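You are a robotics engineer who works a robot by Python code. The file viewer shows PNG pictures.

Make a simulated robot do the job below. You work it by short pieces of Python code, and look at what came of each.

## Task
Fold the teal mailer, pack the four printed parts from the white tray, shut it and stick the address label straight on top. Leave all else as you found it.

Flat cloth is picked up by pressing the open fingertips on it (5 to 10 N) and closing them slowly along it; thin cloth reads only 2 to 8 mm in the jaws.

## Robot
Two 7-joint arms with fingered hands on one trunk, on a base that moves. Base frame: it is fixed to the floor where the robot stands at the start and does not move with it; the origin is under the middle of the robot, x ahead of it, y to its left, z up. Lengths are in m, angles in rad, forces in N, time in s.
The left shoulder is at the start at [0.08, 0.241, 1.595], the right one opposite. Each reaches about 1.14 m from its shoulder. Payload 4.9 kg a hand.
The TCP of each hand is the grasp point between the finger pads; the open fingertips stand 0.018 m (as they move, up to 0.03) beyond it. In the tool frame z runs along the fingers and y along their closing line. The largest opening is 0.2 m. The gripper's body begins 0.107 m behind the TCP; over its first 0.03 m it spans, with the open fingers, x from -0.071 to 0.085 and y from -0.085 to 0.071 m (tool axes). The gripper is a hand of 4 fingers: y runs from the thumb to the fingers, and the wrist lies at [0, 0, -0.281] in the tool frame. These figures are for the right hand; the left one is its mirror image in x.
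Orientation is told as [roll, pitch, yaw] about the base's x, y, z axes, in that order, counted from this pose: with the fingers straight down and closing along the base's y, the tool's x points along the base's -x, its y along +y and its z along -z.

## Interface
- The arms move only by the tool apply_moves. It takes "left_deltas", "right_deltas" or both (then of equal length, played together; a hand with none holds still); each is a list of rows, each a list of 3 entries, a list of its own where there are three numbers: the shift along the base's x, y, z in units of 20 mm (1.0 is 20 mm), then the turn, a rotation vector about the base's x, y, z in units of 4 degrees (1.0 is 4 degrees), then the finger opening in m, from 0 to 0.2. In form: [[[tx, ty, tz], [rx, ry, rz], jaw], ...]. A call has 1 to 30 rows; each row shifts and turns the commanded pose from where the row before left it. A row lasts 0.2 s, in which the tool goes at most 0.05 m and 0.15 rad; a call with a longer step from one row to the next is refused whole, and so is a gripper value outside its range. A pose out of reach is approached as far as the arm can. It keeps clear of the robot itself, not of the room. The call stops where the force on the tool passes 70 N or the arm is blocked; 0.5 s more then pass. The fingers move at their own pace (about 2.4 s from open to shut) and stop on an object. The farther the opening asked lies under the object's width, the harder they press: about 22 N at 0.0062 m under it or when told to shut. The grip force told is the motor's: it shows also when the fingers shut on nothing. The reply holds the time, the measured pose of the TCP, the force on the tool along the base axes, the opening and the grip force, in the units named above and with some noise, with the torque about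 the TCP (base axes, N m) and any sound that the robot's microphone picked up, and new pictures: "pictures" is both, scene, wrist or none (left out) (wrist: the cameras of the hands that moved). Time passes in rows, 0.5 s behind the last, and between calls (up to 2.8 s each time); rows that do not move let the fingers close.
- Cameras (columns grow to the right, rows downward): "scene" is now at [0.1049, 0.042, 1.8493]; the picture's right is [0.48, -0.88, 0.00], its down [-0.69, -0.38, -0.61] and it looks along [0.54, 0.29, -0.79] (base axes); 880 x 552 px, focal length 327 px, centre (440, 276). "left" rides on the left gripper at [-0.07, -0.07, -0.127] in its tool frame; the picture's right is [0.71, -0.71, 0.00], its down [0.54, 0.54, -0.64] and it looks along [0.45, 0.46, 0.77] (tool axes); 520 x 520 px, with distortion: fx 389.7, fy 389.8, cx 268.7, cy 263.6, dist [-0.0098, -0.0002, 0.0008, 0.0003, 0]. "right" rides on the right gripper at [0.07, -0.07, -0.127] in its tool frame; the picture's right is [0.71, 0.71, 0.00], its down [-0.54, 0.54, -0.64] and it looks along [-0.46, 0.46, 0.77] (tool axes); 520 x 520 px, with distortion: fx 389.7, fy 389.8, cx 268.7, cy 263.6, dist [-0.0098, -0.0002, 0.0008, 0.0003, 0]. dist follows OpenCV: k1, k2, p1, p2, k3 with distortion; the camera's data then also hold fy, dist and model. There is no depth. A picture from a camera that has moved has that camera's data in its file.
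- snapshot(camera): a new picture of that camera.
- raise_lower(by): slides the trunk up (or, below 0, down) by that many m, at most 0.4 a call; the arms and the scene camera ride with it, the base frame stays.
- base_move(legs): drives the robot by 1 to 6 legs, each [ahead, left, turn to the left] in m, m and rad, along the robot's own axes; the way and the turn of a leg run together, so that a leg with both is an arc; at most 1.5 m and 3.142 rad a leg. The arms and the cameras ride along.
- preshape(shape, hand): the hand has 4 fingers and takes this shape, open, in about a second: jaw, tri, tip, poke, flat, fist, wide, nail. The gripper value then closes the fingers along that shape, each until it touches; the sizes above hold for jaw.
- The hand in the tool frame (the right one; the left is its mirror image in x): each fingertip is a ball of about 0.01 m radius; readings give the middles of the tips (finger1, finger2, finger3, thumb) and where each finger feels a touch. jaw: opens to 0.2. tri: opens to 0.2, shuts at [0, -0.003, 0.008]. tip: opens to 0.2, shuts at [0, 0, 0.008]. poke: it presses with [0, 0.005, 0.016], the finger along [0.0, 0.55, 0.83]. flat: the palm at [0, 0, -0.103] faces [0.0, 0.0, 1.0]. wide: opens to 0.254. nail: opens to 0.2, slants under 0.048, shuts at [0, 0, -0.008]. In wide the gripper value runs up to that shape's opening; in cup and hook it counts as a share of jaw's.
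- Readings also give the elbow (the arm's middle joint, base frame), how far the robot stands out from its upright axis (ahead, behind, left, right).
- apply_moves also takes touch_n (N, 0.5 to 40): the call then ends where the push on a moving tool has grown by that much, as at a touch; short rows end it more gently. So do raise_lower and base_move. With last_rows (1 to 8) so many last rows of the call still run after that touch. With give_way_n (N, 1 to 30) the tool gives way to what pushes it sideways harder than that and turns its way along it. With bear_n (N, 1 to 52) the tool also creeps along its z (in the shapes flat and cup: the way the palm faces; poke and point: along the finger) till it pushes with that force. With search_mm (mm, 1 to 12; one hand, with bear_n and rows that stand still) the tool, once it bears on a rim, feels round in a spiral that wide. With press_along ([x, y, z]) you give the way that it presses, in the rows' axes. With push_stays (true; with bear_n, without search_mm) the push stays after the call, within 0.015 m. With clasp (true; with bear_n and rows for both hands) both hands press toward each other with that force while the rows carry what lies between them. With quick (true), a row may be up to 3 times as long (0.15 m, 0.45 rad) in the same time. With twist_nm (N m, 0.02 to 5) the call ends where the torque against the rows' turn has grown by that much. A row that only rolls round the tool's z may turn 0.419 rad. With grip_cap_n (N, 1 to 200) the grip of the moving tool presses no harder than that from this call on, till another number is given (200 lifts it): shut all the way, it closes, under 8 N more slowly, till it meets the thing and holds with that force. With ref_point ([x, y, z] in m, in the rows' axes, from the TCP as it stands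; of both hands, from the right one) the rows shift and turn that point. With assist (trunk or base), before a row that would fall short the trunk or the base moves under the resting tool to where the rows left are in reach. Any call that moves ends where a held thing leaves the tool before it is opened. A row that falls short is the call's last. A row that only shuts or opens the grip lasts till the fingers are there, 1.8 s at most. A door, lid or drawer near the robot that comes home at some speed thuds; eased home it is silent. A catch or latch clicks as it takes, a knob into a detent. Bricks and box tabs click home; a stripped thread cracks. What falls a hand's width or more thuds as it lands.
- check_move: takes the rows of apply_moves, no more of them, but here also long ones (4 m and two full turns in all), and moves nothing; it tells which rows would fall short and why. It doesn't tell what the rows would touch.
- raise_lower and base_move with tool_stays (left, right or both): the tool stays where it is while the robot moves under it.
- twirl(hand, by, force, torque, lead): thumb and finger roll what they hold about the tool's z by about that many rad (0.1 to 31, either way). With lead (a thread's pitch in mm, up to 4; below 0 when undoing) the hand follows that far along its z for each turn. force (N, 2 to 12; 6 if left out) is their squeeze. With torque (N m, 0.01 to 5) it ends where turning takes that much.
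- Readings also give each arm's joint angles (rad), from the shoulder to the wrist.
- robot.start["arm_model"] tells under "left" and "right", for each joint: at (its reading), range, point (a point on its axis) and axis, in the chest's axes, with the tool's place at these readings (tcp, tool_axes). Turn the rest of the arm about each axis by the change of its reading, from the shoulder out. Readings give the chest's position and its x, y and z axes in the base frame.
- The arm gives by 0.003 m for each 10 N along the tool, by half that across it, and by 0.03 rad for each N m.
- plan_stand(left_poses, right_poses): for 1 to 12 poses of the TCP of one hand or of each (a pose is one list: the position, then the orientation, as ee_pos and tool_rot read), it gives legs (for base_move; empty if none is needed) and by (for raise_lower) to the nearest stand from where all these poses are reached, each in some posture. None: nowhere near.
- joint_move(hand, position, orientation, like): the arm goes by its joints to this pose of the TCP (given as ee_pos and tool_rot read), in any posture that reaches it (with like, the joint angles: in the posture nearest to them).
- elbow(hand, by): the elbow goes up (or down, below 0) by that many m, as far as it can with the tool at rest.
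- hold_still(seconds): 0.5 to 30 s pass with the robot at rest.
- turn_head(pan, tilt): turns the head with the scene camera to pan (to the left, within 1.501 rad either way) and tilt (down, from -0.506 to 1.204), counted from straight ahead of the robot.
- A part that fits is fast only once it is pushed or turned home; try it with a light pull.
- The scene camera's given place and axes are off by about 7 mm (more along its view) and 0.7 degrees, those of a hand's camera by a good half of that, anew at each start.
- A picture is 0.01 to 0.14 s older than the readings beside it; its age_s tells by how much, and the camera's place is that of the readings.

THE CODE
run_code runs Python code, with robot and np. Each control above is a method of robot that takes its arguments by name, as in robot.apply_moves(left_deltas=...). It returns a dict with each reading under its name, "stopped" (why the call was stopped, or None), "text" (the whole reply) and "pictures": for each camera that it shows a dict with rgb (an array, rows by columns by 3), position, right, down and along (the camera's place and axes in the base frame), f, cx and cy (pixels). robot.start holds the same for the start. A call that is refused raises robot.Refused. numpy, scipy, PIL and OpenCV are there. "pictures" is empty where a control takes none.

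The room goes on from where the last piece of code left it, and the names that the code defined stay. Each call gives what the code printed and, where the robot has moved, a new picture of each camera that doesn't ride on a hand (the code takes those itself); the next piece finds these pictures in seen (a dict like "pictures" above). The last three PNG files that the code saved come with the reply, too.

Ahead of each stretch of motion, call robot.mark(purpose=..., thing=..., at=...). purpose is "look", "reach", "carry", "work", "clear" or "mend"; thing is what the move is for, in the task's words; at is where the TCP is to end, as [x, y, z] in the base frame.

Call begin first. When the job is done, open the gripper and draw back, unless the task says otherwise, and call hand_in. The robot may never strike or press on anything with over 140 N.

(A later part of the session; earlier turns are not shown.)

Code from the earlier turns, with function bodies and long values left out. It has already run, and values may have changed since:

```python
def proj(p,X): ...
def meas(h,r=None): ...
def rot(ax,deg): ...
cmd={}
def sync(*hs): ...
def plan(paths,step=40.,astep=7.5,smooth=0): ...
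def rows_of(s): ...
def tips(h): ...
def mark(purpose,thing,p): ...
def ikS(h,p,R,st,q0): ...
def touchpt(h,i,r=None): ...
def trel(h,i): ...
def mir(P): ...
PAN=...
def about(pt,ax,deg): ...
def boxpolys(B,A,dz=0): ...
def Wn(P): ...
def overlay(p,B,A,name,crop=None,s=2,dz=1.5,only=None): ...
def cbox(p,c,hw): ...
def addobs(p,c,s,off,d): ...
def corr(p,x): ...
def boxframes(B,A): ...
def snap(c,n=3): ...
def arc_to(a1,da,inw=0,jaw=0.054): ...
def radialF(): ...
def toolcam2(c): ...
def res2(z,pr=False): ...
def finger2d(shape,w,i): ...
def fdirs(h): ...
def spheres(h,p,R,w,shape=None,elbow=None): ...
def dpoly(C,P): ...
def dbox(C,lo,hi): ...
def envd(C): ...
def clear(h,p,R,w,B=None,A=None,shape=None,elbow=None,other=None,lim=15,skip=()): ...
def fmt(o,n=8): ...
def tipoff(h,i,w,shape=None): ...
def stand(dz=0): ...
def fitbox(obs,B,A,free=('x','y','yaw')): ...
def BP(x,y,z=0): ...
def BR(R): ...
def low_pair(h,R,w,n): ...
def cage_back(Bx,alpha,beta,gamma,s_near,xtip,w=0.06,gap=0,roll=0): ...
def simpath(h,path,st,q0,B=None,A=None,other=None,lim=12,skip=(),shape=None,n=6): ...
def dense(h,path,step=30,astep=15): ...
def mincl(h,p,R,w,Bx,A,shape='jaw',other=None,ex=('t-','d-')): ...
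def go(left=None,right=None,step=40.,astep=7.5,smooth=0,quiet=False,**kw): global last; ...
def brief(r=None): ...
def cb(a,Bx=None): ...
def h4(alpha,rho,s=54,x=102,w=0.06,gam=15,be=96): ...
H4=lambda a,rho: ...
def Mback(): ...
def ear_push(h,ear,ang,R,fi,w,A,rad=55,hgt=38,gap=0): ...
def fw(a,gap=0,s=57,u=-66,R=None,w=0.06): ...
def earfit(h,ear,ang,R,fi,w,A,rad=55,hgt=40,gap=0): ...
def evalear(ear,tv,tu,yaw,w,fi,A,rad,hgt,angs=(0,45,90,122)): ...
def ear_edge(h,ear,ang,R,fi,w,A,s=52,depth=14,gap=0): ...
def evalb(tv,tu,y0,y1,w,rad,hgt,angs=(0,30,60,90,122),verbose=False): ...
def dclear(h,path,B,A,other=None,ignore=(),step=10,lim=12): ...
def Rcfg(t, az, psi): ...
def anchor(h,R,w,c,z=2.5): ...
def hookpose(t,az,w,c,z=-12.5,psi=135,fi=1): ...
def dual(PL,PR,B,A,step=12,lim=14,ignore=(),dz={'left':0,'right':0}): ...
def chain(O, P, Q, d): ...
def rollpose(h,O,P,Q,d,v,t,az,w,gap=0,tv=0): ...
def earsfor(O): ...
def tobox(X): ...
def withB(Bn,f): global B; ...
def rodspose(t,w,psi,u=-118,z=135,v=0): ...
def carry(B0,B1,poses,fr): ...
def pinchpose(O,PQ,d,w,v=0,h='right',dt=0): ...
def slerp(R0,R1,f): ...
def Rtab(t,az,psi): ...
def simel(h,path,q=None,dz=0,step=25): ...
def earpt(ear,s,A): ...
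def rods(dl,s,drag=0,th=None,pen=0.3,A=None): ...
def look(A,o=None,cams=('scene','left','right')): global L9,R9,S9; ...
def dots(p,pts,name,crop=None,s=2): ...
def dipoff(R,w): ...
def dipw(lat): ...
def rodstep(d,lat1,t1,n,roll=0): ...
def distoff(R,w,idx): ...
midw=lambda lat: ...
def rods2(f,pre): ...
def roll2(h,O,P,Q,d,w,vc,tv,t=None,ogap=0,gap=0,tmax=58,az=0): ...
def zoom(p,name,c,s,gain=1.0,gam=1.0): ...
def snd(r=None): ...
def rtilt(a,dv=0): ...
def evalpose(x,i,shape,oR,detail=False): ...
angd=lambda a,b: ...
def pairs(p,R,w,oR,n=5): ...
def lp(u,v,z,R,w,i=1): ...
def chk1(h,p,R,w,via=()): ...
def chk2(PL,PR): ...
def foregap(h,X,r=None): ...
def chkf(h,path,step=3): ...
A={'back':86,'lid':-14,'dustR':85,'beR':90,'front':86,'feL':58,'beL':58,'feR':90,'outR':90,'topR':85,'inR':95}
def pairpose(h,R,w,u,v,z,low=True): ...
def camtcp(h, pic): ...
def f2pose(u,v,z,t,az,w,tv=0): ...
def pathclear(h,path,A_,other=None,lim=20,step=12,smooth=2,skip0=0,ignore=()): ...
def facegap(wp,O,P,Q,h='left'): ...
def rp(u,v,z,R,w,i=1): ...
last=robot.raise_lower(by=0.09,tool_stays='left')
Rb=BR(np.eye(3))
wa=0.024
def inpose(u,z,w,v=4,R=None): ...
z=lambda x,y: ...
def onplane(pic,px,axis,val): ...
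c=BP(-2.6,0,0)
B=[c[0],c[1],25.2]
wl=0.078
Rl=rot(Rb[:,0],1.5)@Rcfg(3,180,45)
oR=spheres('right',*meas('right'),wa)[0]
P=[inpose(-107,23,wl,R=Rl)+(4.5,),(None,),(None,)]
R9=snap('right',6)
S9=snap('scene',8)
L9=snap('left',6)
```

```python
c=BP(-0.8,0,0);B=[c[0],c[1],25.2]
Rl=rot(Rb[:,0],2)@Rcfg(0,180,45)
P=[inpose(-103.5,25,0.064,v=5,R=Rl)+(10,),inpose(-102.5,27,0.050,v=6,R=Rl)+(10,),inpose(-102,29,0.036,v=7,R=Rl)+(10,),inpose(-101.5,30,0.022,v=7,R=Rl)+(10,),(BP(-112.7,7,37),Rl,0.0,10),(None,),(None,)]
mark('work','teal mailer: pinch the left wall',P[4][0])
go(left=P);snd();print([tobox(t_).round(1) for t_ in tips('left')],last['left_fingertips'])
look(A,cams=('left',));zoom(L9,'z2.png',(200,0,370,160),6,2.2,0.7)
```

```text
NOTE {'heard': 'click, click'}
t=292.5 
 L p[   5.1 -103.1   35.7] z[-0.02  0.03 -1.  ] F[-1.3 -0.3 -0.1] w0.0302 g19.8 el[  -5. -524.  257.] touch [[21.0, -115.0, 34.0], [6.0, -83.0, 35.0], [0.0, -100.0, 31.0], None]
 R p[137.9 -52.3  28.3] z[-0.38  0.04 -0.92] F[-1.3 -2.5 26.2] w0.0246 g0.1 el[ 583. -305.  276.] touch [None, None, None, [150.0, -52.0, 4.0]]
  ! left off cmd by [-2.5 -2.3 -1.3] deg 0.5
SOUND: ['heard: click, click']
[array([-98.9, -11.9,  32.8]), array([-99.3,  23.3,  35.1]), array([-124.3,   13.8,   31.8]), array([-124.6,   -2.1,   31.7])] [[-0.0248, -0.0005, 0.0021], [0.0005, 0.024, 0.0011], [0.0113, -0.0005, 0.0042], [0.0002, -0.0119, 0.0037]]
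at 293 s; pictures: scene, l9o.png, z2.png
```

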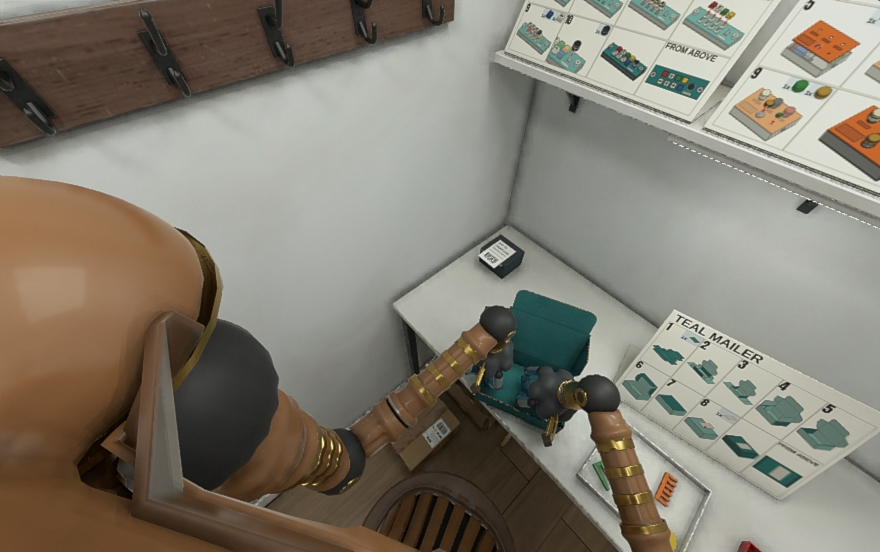

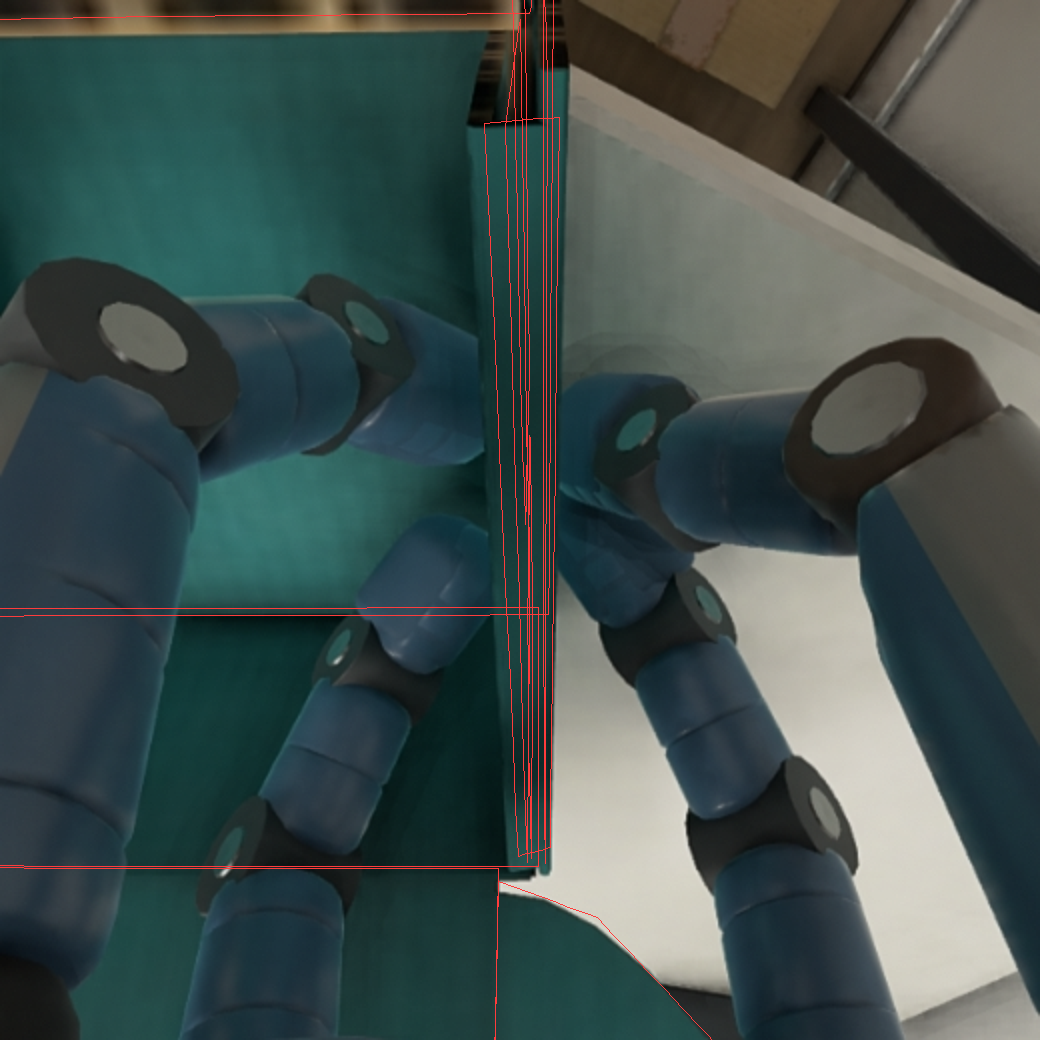

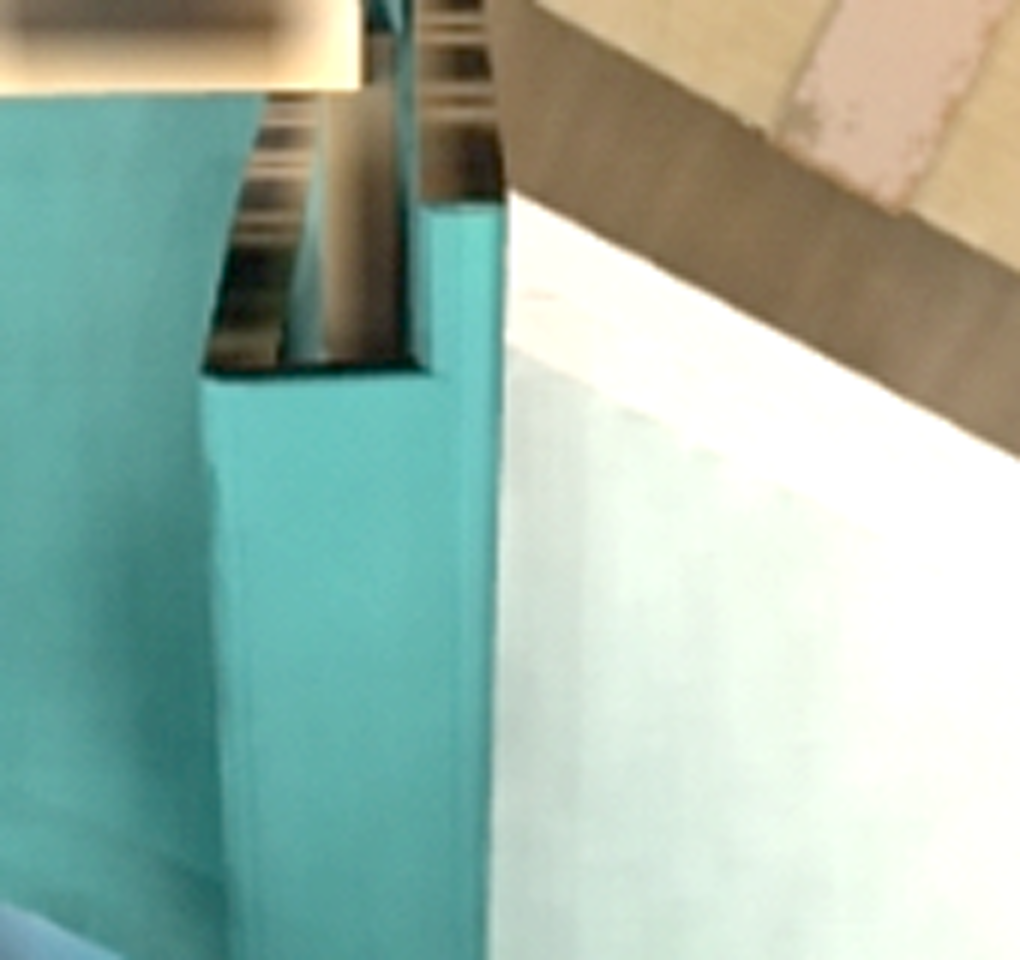

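```python
print(PAN['dustR'],PAN['tuck'],PAN['lid'])
A={'back':86,'front':85,'lid':-14,'dustR':83,'dustL':0,'feL':90,'beL':90,'feR':90,'beR':90,'outL':90,'outR':90,'topL':88,'inL':92,'topR':85,'inR':95}
S9=snap('scene',8);overlay(S9,B,A,'s9o.png',(455,280,615,440),7)
print(np.round(robot.start['arm_model']['left']['range'],2).tolist(),np.round(robot.start['arm_model']['right']['range'],2).tolist())
def LP(u,s,n,A_=None):
    F=boxframes(B,A_ or A)['lid'];return (F@[u,145.5+s,n,1])[:3]
def flappose(h,th,d,w,s=104,tv=-8,t=8,gap=0,A_=None):
    sg=1 if h=='right' else -1;a=np.radians(th)
    x=d*np.cos(a)+(12+gap)*np.sin(a);y=d*np.sin(a)-(12+gap)*np.cos(a)
    R=rot(BR(np.eye(3))[:,0],tv)@(Rcfg(t,0,135) if sg>0 else Rcfg(t,180,45))
    return (LP(sg*(104+x),s,y,A_)-R@tipoff(h,0,w),R,w),{'dust'+'LR'[sg>0]:th}
def trial(Bn,dz):
    def f():
        for h,sp in (('right',[(83,45,.07,20),(130,45,.06,0),(178,45,.012,0)]),('left',[(0,45,.06,15),(90,45,.07,0),(178,45,.012,0)])):
            q=np.array(last[h+'_joint angles'])
            for th,d,w,g in sp:
                wp,Ax=flappose(h,th,d,w,gap=g);e,q,el,wr=ikS(h,wp[0],wp[1],stand(dz),q)
                print('  ',h,th,wp[0].round(),e,q[[3,5,6]],'el',el,fmt(clear(h,*wp,B,{**A,**Ax},None,el,None,lim=45),7))
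        for h,wp in (('right',(BP(24,-5,28),rot(BR(np.eye(3))[:,0],12)@Rcfg(19,0,135))),('left',(BP(-112,7,36),Rcfg(0,180,45))),('right',(BP(-50,20,22),Rcfg(0,0,135)))):
            print('  low',h,ikS(h,wp[0],wp[1],stand(dz),np.array(last[h+'_joint angles']))[:2])
    print(Bn,dz);withB(Bn,f)
trial([70,-45,12],0.10);trial([70,-45,12],0.17)
```

```text
[(104, 148), (125, 155), (148, 178), (167.5, 210), (167.5, 260), (104, 282)] [(-99, 287), (99, 287), (99, 337), (94, 347), (82, 353), (-82, 353), (-94, 347), (-99, 337)] [(-104, 145.5), (104, 145.5), (104, 287), (-104, 287)]
[[-1.87, 1.87], [-1.15, 2.16], [-2.57, 2.57], [0.03, 2.57], [-2.86, 2.86], [-2.01, 2.01], [-3.0, 3.0]] [[-1.87, 1.87], [-1.15, 2.16], [-2.57, 2.57], [0.03, 2.57], [-2.86, 2.86], [-2.01, 2.01], [-3.0, 3.0]]
[70, -45, 12] 0.1
   right 83 [218.  93. 183.] 0.0 [ 1.6  -1.97 -0.75] el [ 334. -261.  393.] f1m-dustR:7 f1d-dustR:11 f1t-dustR:17 f2m-lid:28 f2m-dustR:28 f2d-lid:29 f2d-dustR:29
   right 130 [160.  76. 185.] 0.0 [ 1.57 -1.94 -0.65] el [ 316. -269.  398.] f2p-tuck:-4 f1t-dustR:-1 f1d-dustR:1 f2t-lid:1 f1m-dustR:2 f2d-lid:6 f2m-lid:10
   right 178 [117.  78. 180.] 0.0 [ 1.48 -1.9  -0.61] el [ 294. -262.  409.] f2t-lid:-4 f3t-lid:-3 f3t-dustR:-3 f2t-dustR:-2 f1t-dustR:-1 f4t-dustR:-0 f4t-lid:1
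   left 0 [-139.   80.  163.] 0.0 [ 1.1  -1.79 -1.05] el [   2. -261.  456.] f1m-dustL:-6 f1d-dustL:2 f1t-dustL:10 f1p-dustL:16 f1m-lid:17 f1p-lid:19 f1p-tuck:20
   left 90 [-96.  22. 184.] 0.0 [ 1.42 -1.95 -0.99] el [  31. -322.  414.] f1m-dustL:-8 f1d-dustL:-8 f1t-dustL:-3 f2t-lid:9 f2t-dustL:9 f2p-tuck:9 f2d-lid:11
   left 178 [-23.  48. 180.] 0.0 [ 1.37 -1.91 -0.86] el [  55. -316.  419.] f2t-lid:-4 f3t-lid:-3 f3t-dustL:-3 f2t-dustL:-2 f1t-dustL:-0 f4t-dustL:-0 f4t-lid:1
  low right (np.float64(0.0), array([-1.48, -0.19,  0.9 ,  1.61,  0.27, -1.12, -0.13]))
  low left (np.float64(0.0), array([-0.96,  0.1 ,  0.81,  1.49, -0.07, -1.56, -0.77]))
  low right (np.float64(0.0), array([-1.1 ,  0.34,  0.77,  1.19, -0.24, -1.45, -0.25]))
[70, -45, 12] 0.17
   right 83 [218.  93. 183.] 0.0 [ 1.45 -1.8  -0.76] el [ 341. -265.  459.] f1m-dustR:7 f1d-dustR:11 f1t-dustR:17 f2m-lid:28 f2m-dustR:28 f2d-lid:29 f2d-dustR:29
   right 130 [160.  76. 185.] 0.0 [ 1.42 -1.78 -0.66] el [ 324. -271.  464.] f2p-tuck:-4 f1t-dustR:-1 f1d-dustR:1 f2t-lid:1 f1m-dustR:2 f2d-lid:6 f2m-lid:10
   right 178 [117.  78. 180.] 0.0 [ 1.33 -1.73 -0.62] el [ 300. -261.  476.] f2t-lid:-4 f3t-lid:-3 f3t-dustR:-3 f2t-dustR:-2 f1t-dustR:-1 f4t-dustR:-0 f4t-lid:1
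   left 0 [-139.   80.  163.] 0.0 [ 0.89 -1.61 -1.05] el [ -11. -256.  531.] f1m-dustL:-6 f1d-dustL:2 f1t-dustL:10 f1p-dustL:16 f1m-lid:17 f1p-lid:19 f1p-tuck:20
   left 90 [-96.  22. 184.] 0.0 [ 1.26 -1.78 -0.99] el [  24. -327.  481.] f1m-dustL:-8 f1d-dustL:-8 f1t-dustL:-3 f2t-lid:9 f2t-dustL:9 f2p-tuck:9 f2d-lid:11
   left 178 [-23.  48. 180.] 0.0 [ 1.21 -1.74 -0.86] el [  48. -319.  487.] f2t-lid:-4 f3t-lid:-3 f3t-dustL:-3 f2t-dustL:-2 f1t-dustL:-0 f4t-dustL:-0 f4t-lid:1
  low right (np.float64(0.0), array([-1.48, -0.12,  0.94,  1.39,  0.26, -0.97, -0.23]))
  low left (np.float64(0.0), array([-0.9 ,  0.14,  0.79,  1.28, -0.1 , -1.38, -0.8 ]))
  low right (np.float64(0.0), array([-0.99,  0.39,  0.73,  0.93, -0.27, -1.24, -0.24]))
at 293 s; pictures: s9o.png
```

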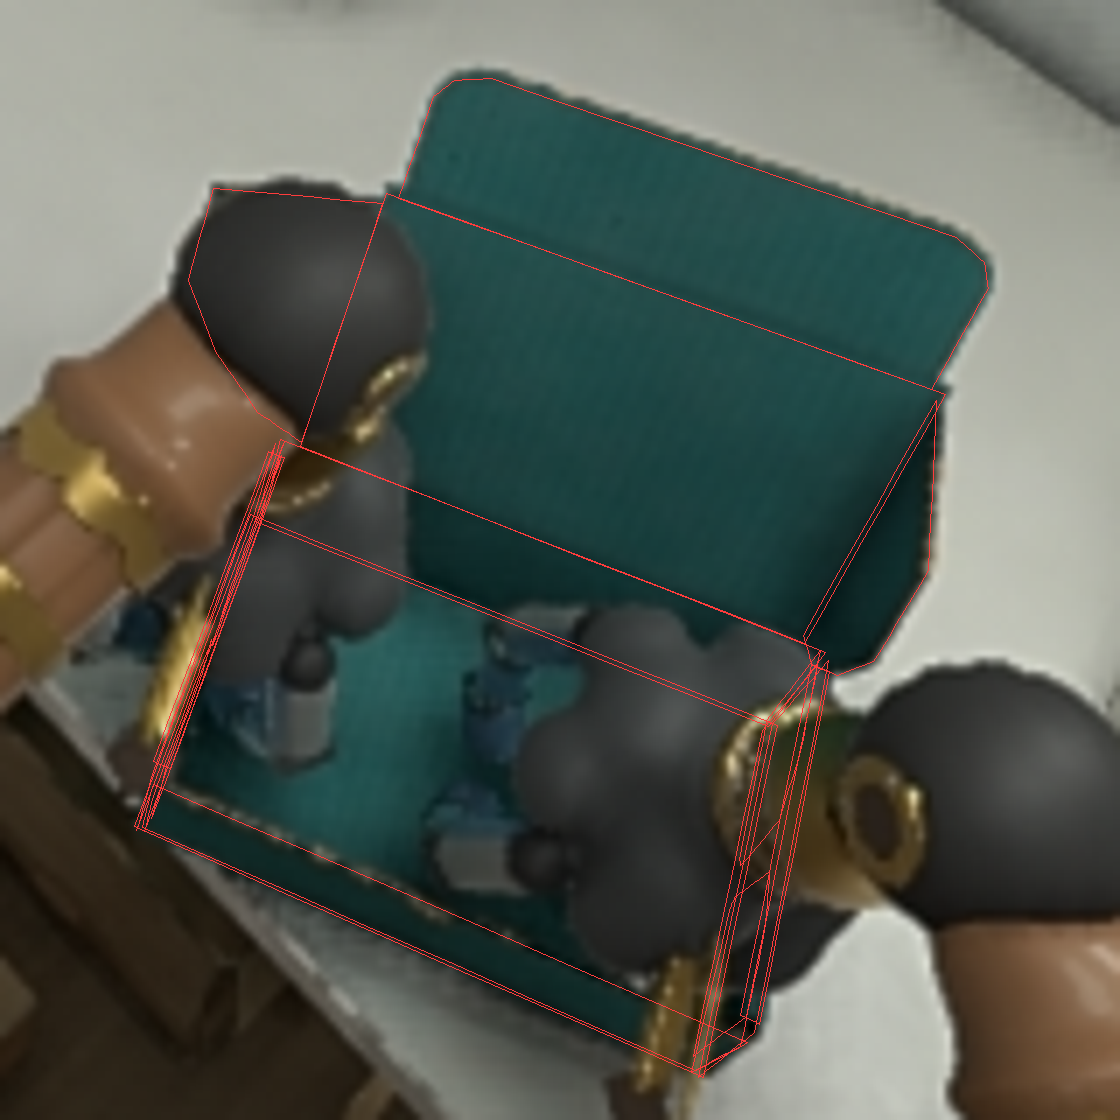

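```python
def flapstep(h,th,d,tv=-9,t=8,s=104,back=1.5,wmax=0.075,A_=None):
    A_=A_ or A;PBx=boxpolys(B,A_)
    def g(w):
        wp,_=flappose(h,th,d,w,s,tv,t,A_=A_);S,nm=spheres(h,*wp);m=np.array([n[:2] in('f2','f3') for n in nm])
        F=boxframes(B,A_)['lid'];Fi=np.linalg.inv(F);L=(np.c_[S[m,:3],np.ones(m.sum())]@Fi.T)[:,:3]
        inside=(np.abs(L[:,0])<104+S[m,3]+6)
        return (-L[inside,2]-1.5-S[m,3][inside]).min()-back if inside.any() else 50
    ws=np.linspace(0.012,0.11,50);ok=[w for w in ws if g(w)>=0];w=ok[0] if ok else 0.11
    return w
def plan_flap():
    for th,d in ((83,46),(100,46),(115,46),(130,46),(145,46),(158,46),(168,46),(177,46)):
        w=flapstep('right',th,d);wp,Ax=flappose('right',th,d,w,tv=-9);print(th,round(w,3),tobox(wp[0]).round(),fmt(clear('right',*wp,B,{**A,**Ax},lim=8),7))
    wp,Ax=flappose('right',83,46,0.075,tv=-9,gap=20);c=clear('right',*wp,B,A,lim=80);print({k:round(v) for k,v in c.items() if 'card' in k or 'shelf' in k})
for Bn in ([70,-45,12],[85,-40,15]): print(Bn);withB(Bn,plan_flap)
print(envd(np.zeros((1,3))).keys())
```

```text
[70, -45, 12]
83 0.07 [154. 101. 184.] f1d-dustR:-9 f1m-dustR:-9 f1t-dustR:-3
100 0.09 [148. 105. 183.] f1d-dustR:-4 f1m-dustR:-4 f1t-dustR:-2
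115 0.098 [138. 108. 182.] f1d-dustR:-1 f1t-dustR:-1 f1m-dustR:-0
130 0.088 [123. 108. 181.] f1t-dustR:-1 f1d-dustR:1 f1m-dustR:3
145 0.068 [105. 108. 181.] f1t-dustR:-1 f1d-dustR:3 f2p-tuck:5 f1m-dustR:6
158 0.048 [ 91. 109. 181.] f1t-dustR:-0 f2p-tuck:5 f1d-dustR:5 f2t-lid:7
168 0.032 [ 81. 110. 180.] f1t-dustR:-1 f2t-lid:2 f3t-lid:3 f3t-dustR:4 f2p-tuck:5 f4t-dustR:6 f1d-dustR:6
177 0.022 [ 74. 113. 179.] f1t-dustR:-1 f4t-dustR:0 f4t-lid:1 f1t-lid:2 f2t-lid:2 f3t-lid:3 f3t-dustR:4
{'f3m-card': 30, 'f3t-card': 48, 'f3p-card': 29, 'palm-card': 45, 'f3d-card': 41}
[85, -40, 15]
83 0.07 [154. 101. 184.] f1d-dustR:-9 f1m-dustR:-9 f1t-dustR:-3
100 0.09 [148. 105. 183.] f1d-dustR:-4 f1m-dustR:-4 f1t-dustR:-2
115 0.098 [138. 108. 182.] f1d-dustR:-1 f1t-dustR:-1 f1m-dustR:-0
130 0.088 [123. 108. 181.] f1t-dustR:-0 f1d-dustR:1 f1m-dustR:3
145 0.068 [105. 108. 181.] f1t-dustR:-0 f1d-dustR:3 f2p-tuck:5 f1m-dustR:6
158 0.048 [ 91. 109. 181.] f1t-dustR:-0 f2p-tuck:5 f1d-dustR:5 f2t-lid:7
168 0.032 [ 81. 110. 180.] f1t-dustR:-0 f2t-lid:2 f3t-lid:3 f3t-dustR:4 f2p-tuck:5 f4t-dustR:6 f1d-dustR:6
177 0.022 [ 74. 113. 179.] f1t-dustR:-0 f4t-dustR:0 f4t-lid:1 f1t-lid:2 f2t-lid:2 f3t-lid:3 f3t-dustR:4
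{'f3m-card': 16, 'f3t-card': 34, 'f3p-card': 15, 'palm-card': 32, 'neck-card': 77, 'f3d-card': 26}
dict_keys(['table', 'wallL', 'wallB', 'card', 'disp', 'label', 'tray', 'shelf', 'torso'])
at 293 s; pictures: none, as the robot has not moved
```

```python
pR,RR=meas('right');oL=spheres('left',*meas('left'),0.012)[0]
for dz in (20,60,100,140,170): print(dz,fmt(clear('right',pR+[0,0,dz],RR,wa,B,A,None,None,oL,lim=20,skip=('base','table')),5))
mark('clear','teal mailer: floor',pR+[0,0,160])
last=robot.raise_lower(by=0.17,tool_stays='left');brief();print({k:v for k,v in last.items() if k not in robot.start and 'touch' not in k})
sync('left','right');cmd['left'][2]=0.0;cmd['right'][2]=wa
S9=snap('scene',4);print(proj(S9,Wn(BP(0,0,0))))
o8=(385,300,665,550);look(A)
```

```text
20 f4p-topR:12 f4p-inR:12 f4p-front:13 palm-dustR:14 f4p-feR:16
60 f3p-dustR:16
100 f3p-dustR:19
140 
170 
t=295.6 
 L p[   7.5 -100.8   35.7] z[-0.02  0.03 -1.  ] F[ 0.4 -1.2  0.3] w0.0298 g15.6 el[   5. -513.  427.] touch [[22.0, -112.0, 34.0], [10.0, -83.0, 35.0], [2.0, -99.0, 32.0], None]
 R p[139.  -50.9 187. ] z[-0.38  0.04 -0.92] F[-0.   0.6 -0.3] w0.0235 g0.0 el[ 586. -304.  443.] 
{'stops so far': 3}
[510.0382 408.046 ]
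at 296 s; pictures: scene, s9o.png, l9o.png, r9o.png
```

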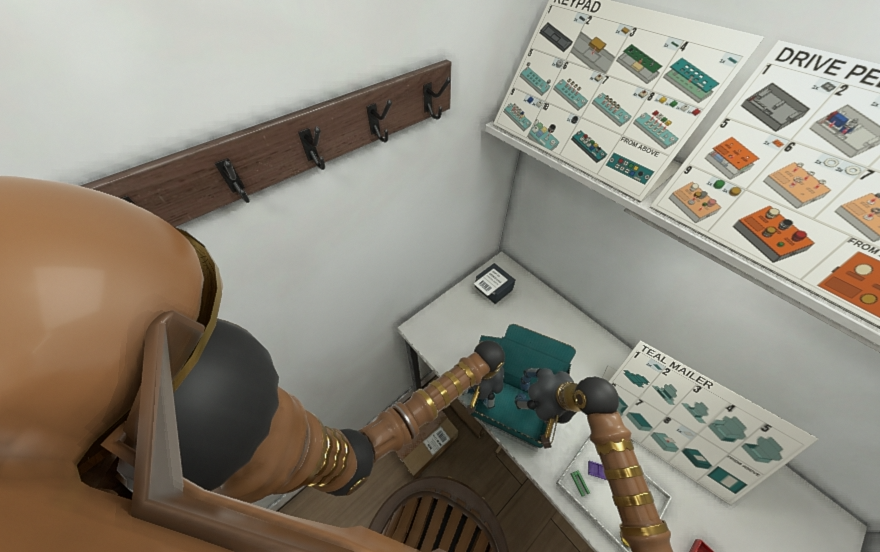

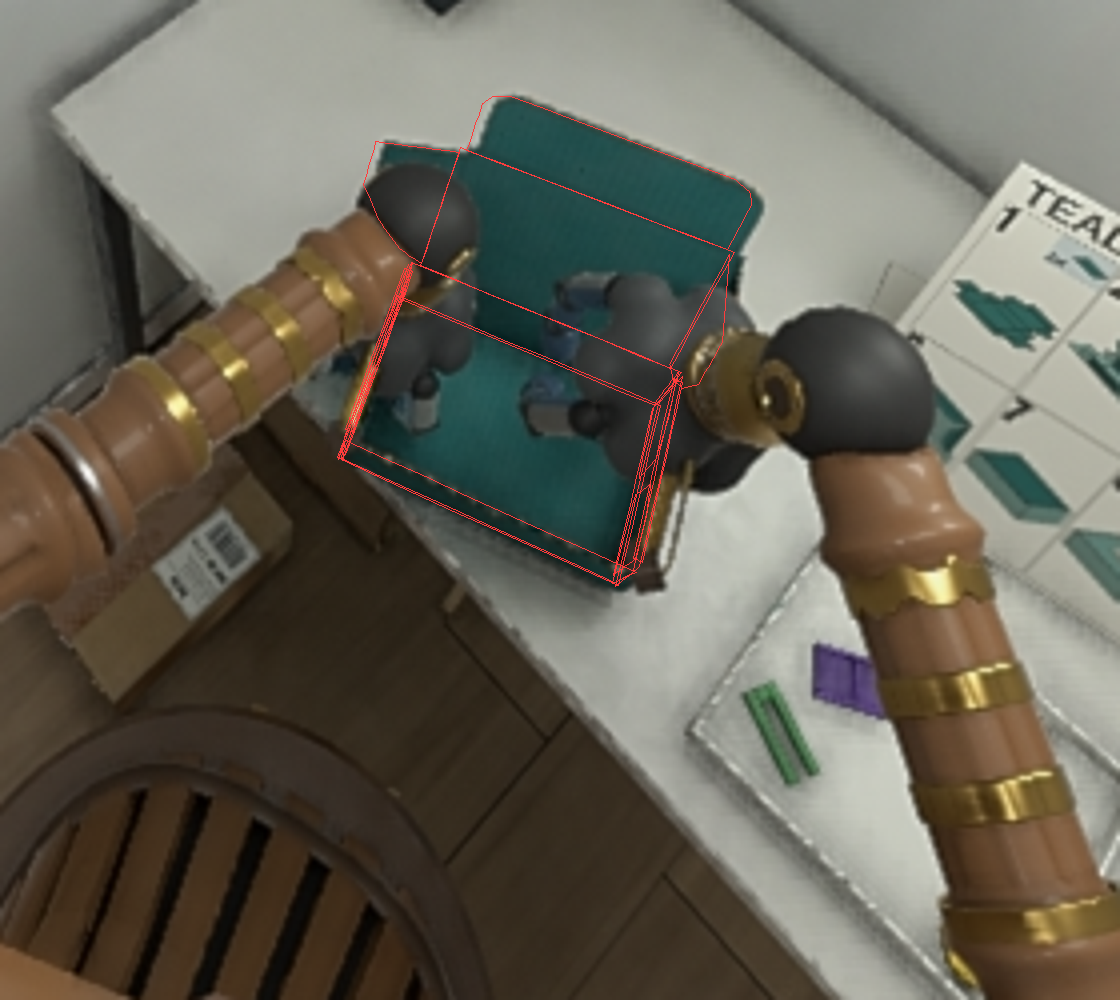

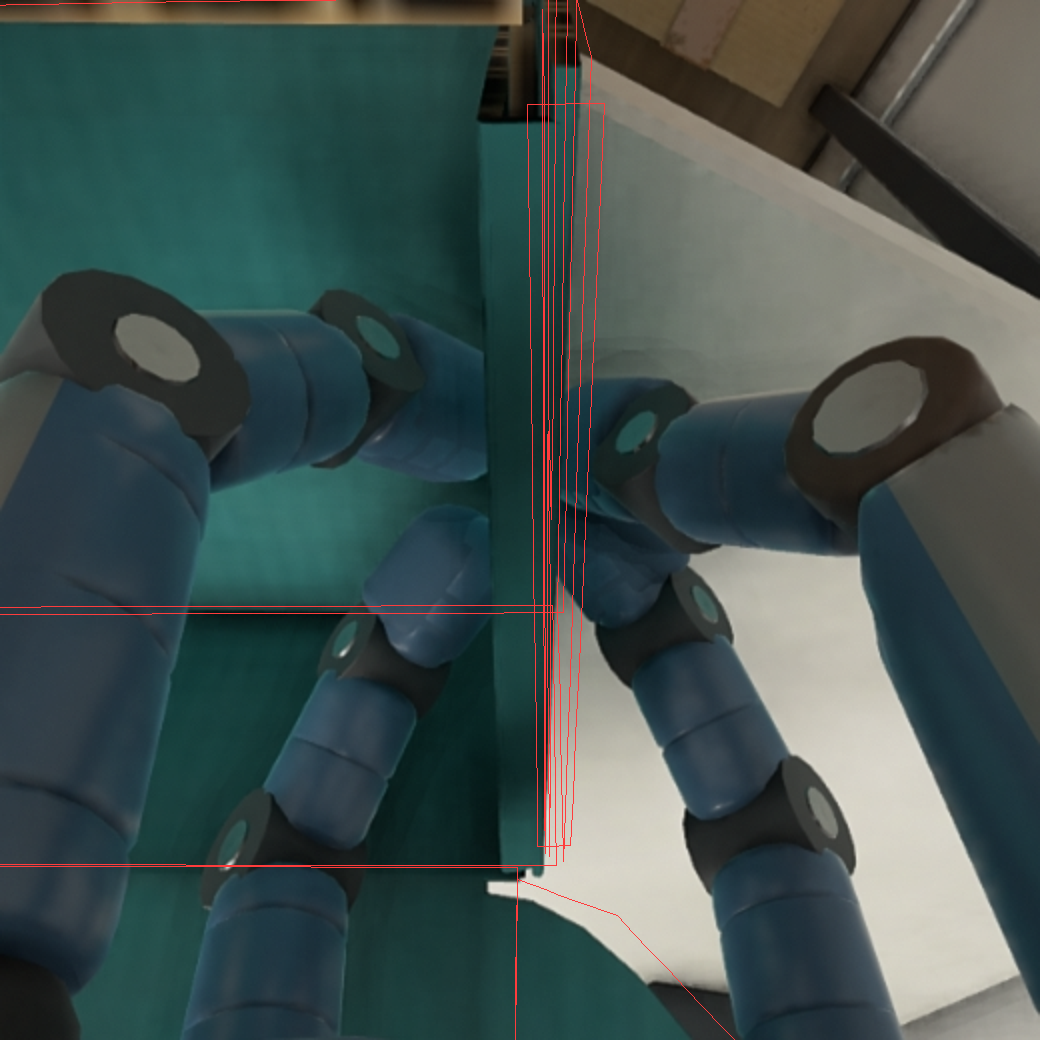

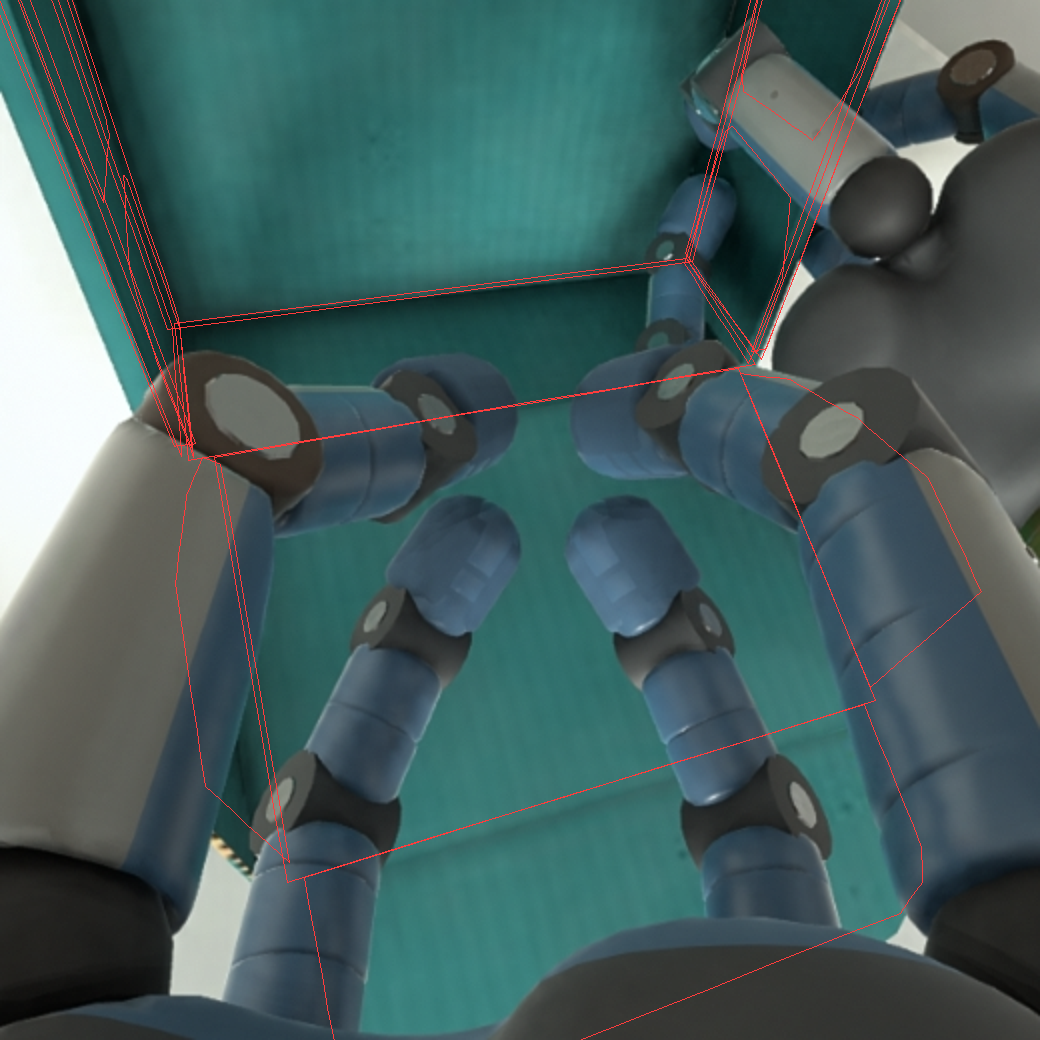

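```python
c=BP(3.5,0,0);B=[c[0],c[1],25.2];B0=list(B);B1=[66,-42,12]
pL,RL=meas('left');pR,RR=meas('right')
fr=[0.33,0.67,1.0,1.0]
cp,_=carry(B0,B1,{'left':(pL,RL)},fr)
PL=[(p_,R_,0.0) for p_,R_ in cp['left']];PL[-1]=(PL[-1][0]-[0,0,8],PL[-1][1],0.0)
pre=withB(B1,lambda:flappose('right',83,46,0.09,tv=-9,gap=24)[0])
PR=[(np.array([190,-45,196.]),slerp(RR,pre[1],0.3),0.05),(np.array([228,-5,196.]),slerp(RR,pre[1],0.65),0.09),(pre[0]+[6,-25,4],pre[1],0.09),pre]
seq=plan({'left':PL,'right':PR},12,3,1);o={}
for a_,b_ in zip(seq['left'],seq['right']):
    f=np.clip(angd(a_[1],RL)/13.2,0,1);Bf=list(np.array(B0)+(np.array(B1)-np.array(B0))*f)
    for k,v in clear('right',*b_,Bf,A,None,None,spheres('left',a_[0],a_[1],0.012)[0],lim=35).items(): o[k]=min(o.get(k,99),v)
print(fmt(o,10),pre[0]);simel('right',PR);simel('left',PL)
if min(o.values())>7:
    mark('carry','teal mailer: fully onto the table',PL[-1][0])
    go(left=PL,right=PR,step=24,astep=4.5,smooth=1);snd();B=list(B1);Rb=BR(np.eye(3))
    look(A)
```

```text
f2d-dustR:-10 f2t-dustR:-9 f2m-dustR:-3 f1m-dustR:14 f2m-lid:14 f1d-dustR:16 f3m-dustR:17 f3p-card:17 f2d-lid:18 f3m-card:18 [223.9499 104.7871 180.7609]
right max err 58.0 q4max 1.91 q6min -1.71 q7 -0.36..-0.27 elbow u 531..590 wrist u min 255
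left max err 0.0 q4max 1.38 q6min -1.36 q7 -0.82..-0.51 elbow u 24..43 wrist u min -46
at 296 s; pictures: none, as the robot has not moved
```

```python
B1=[52,-42,12]
fr=[0.45,0.85,1.0,1.0]
cp,_=carry(B0,B1,{'left':(pL,RL)},fr)
PL=[(p_,R_,0.0) for p_,R_ in cp['left']];PL[-1]=(PL[-1][0]-[0,0,8],PL[-1][1],0.0)
TT=14
pre=withB(B1,lambda:flappose('right',83,46,0.09,tv=-9,t=TT,gap=22)[0])
PR=[(np.array([190,-50,198.]),slerp(RR,pre[1],0.3),0.04),(np.array([232,-15,196.]),slerp(RR,pre[1],0.6),0.07),(pre[0]+[20,-40,6],pre[1],0.09),pre]
seq=plan({'left':PL,'right':PR},12,3,1);o={}
for a_,b_ in zip(seq['left'],seq['right']):
    f=np.clip(angd(a_[1],RL)/13.2,0,1);Bf=list(np.array(B0)+(np.array(B1)-np.array(B0))*f)
    for k,v in clear('right',*b_,Bf,A,None,None,spheres('left',a_[0],a_[1],0.012)[0],lim=35).items(): o[k]=min(o.get(k,99),v)
print(fmt(o,10),pre[0])
seq=plan({'left':PL,'right':PR},24,4.5,1);r=robot.check_move(left_deltas=rows_of(seq['left']),right_deltas=rows_of(seq['right']));print(len(seq['left']),r['text'][:150])
if min(o.values())>7 and r['text'].startswith('every'):
    mark('carry','teal mailer: fully onto the table',PL[-1][0])
    go(left=PL,right=PR,step=24,astep=4.5,smooth=1);snd();B=list(B1);Rb=BR(np.eye(3))
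    look(A)
```

```text
f2d-dustR:11 f2m-dustR:11 f2t-dustR:13 f1m-dustR:14 f3p-card:16 f1d-dustR:16 f3m-card:18 f1t-dustR:20 f3m-dustR:23 f3p-dustR:24 [208.2749 103.5282 176.724 ]
13 every row is in reach
left fingertips at the last pose, as now bent (base frame): [[0.61, 0.452, 0.877], [0.638, 0.466, 0.878], [0.619, 0.484, 0.875],
t=299.4 
 L p[-61.6 -58.1  32.7] z[-0.01  0.03 -1.  ] F[ 0.4 -2.5 12.2] w0.0310 g22.1 el[  38. -457.  436.] touch [[-49.0, -72.0, 31.0], [-54.0, -41.0, 30.0], [-66.0, -54.0, 30.0], None]
 R p[208.1 102.  175.5] z[-0.2  -0.2  -0.96] F[-0.   0.9  0.3] w0.0905 g0.0 el[ 309. -257.  474.] 
  ! left off cmd by [1.6 1.2 5. ] deg 0.2
SOUND: []
at 299 s; pictures: scene, s9o.png, l9o.png, r9o.png
```

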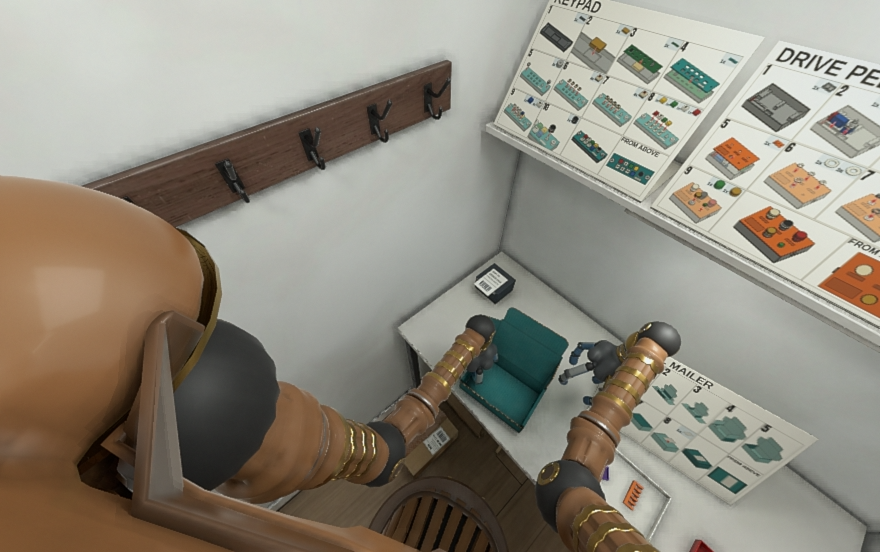

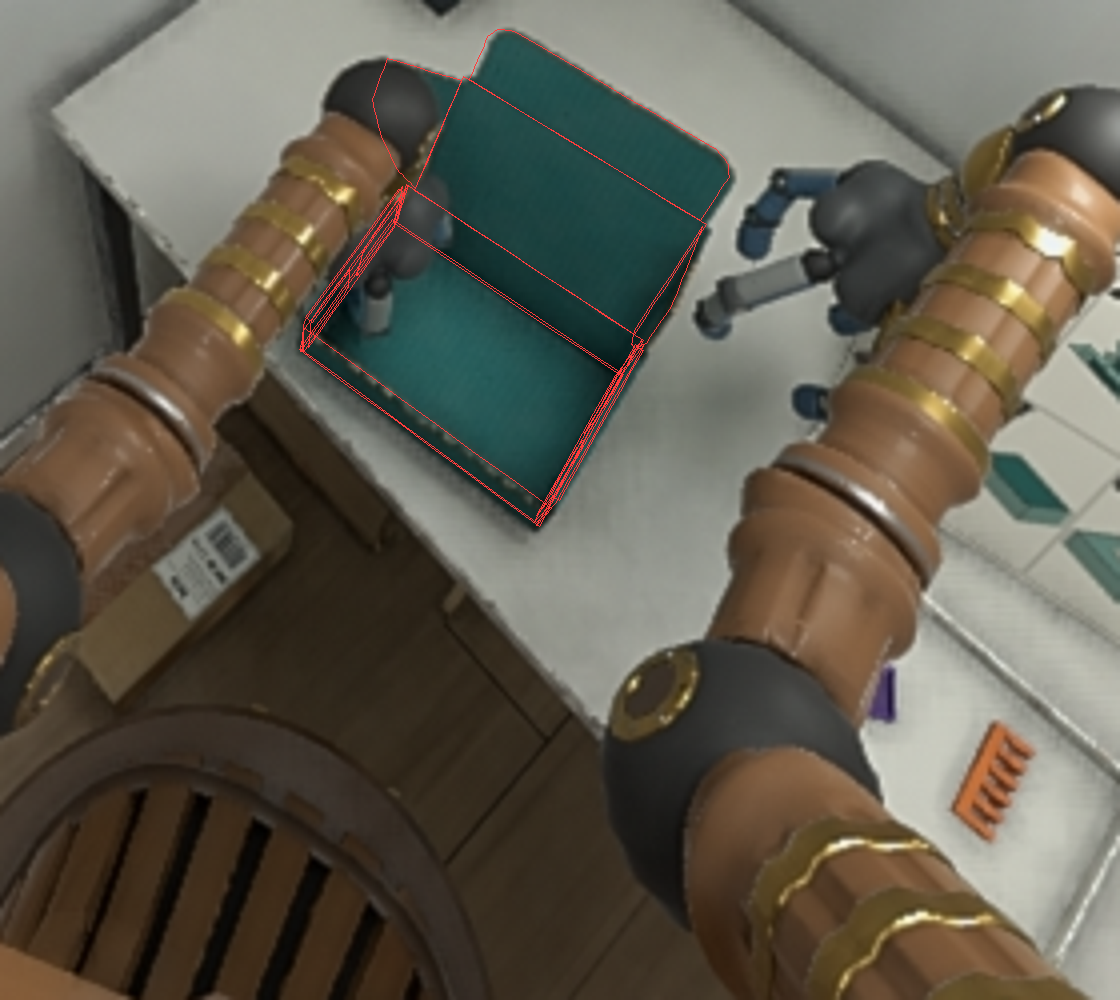

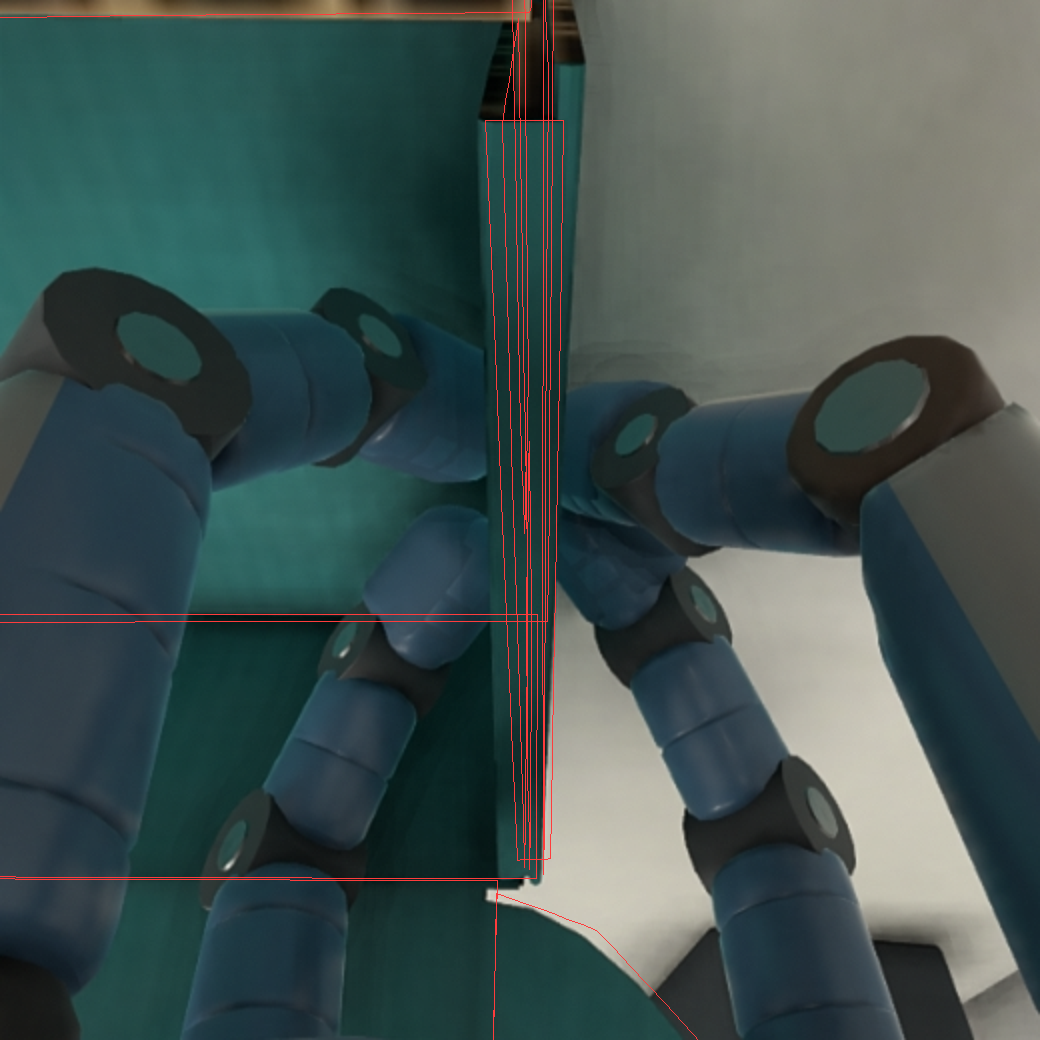

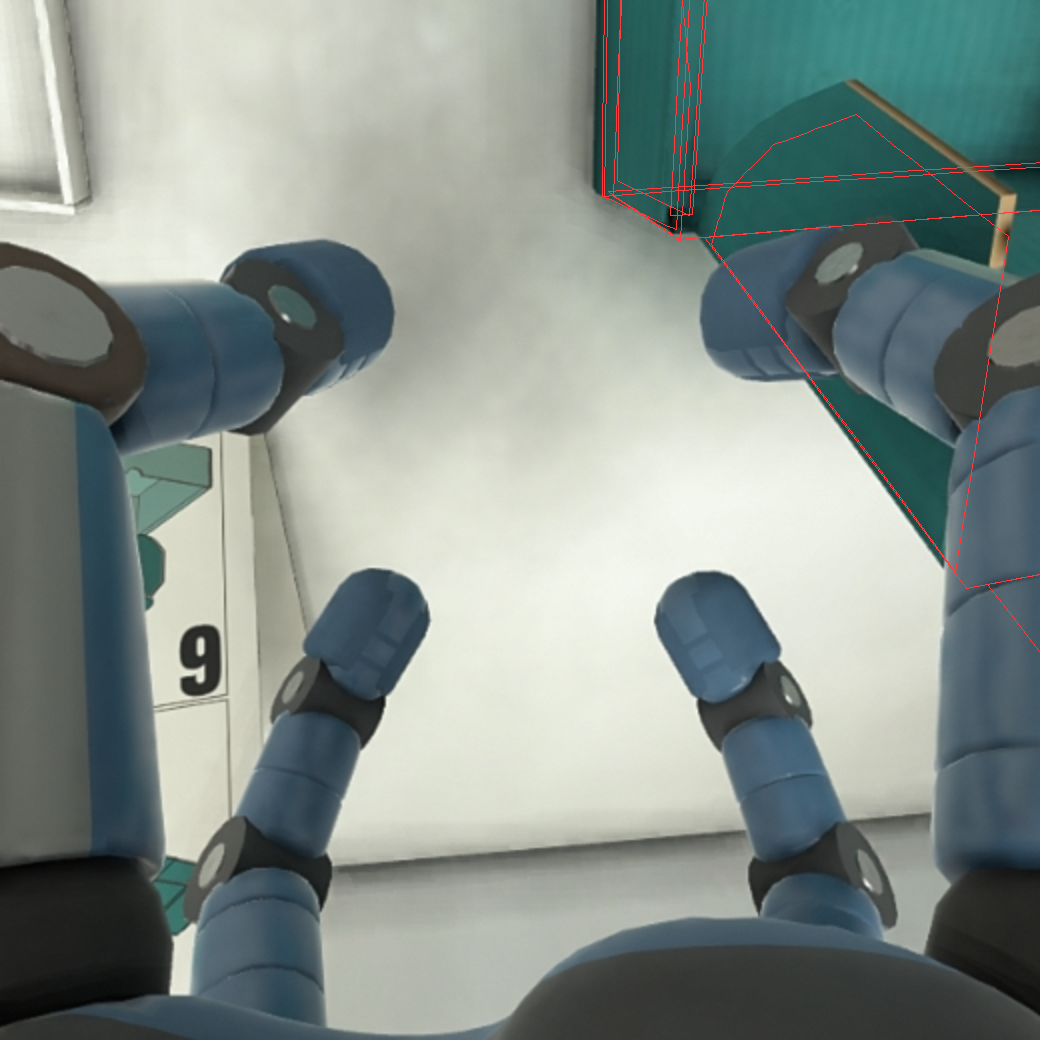

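```python
obs=[(R9,(0,0),2,{'dR':(1009,196),'dR2':(851,82),'bRb':(603,194)}),(S9,o8,4,{'lR':(708,229),'bRf':(538,527),'bLf':(302,349),'lL':(463,77),'dL':(388,59)})]
B2,A2=fitbox(obs,B,A,free=('x','y','yaw','lid','dustR'))
overlay(R9,B2,A2,'r9o.png',None,2)
```

```text
fit {'x': 52.2, 'y': -42.6, 'yaw': 11.2, 'lid': -12.1, 'dustR': 83.1} res px [0.6 3.  0.5 0.5 1.  0.7 0.6 0.4]
at 299 s; pictures: r9o.png
```

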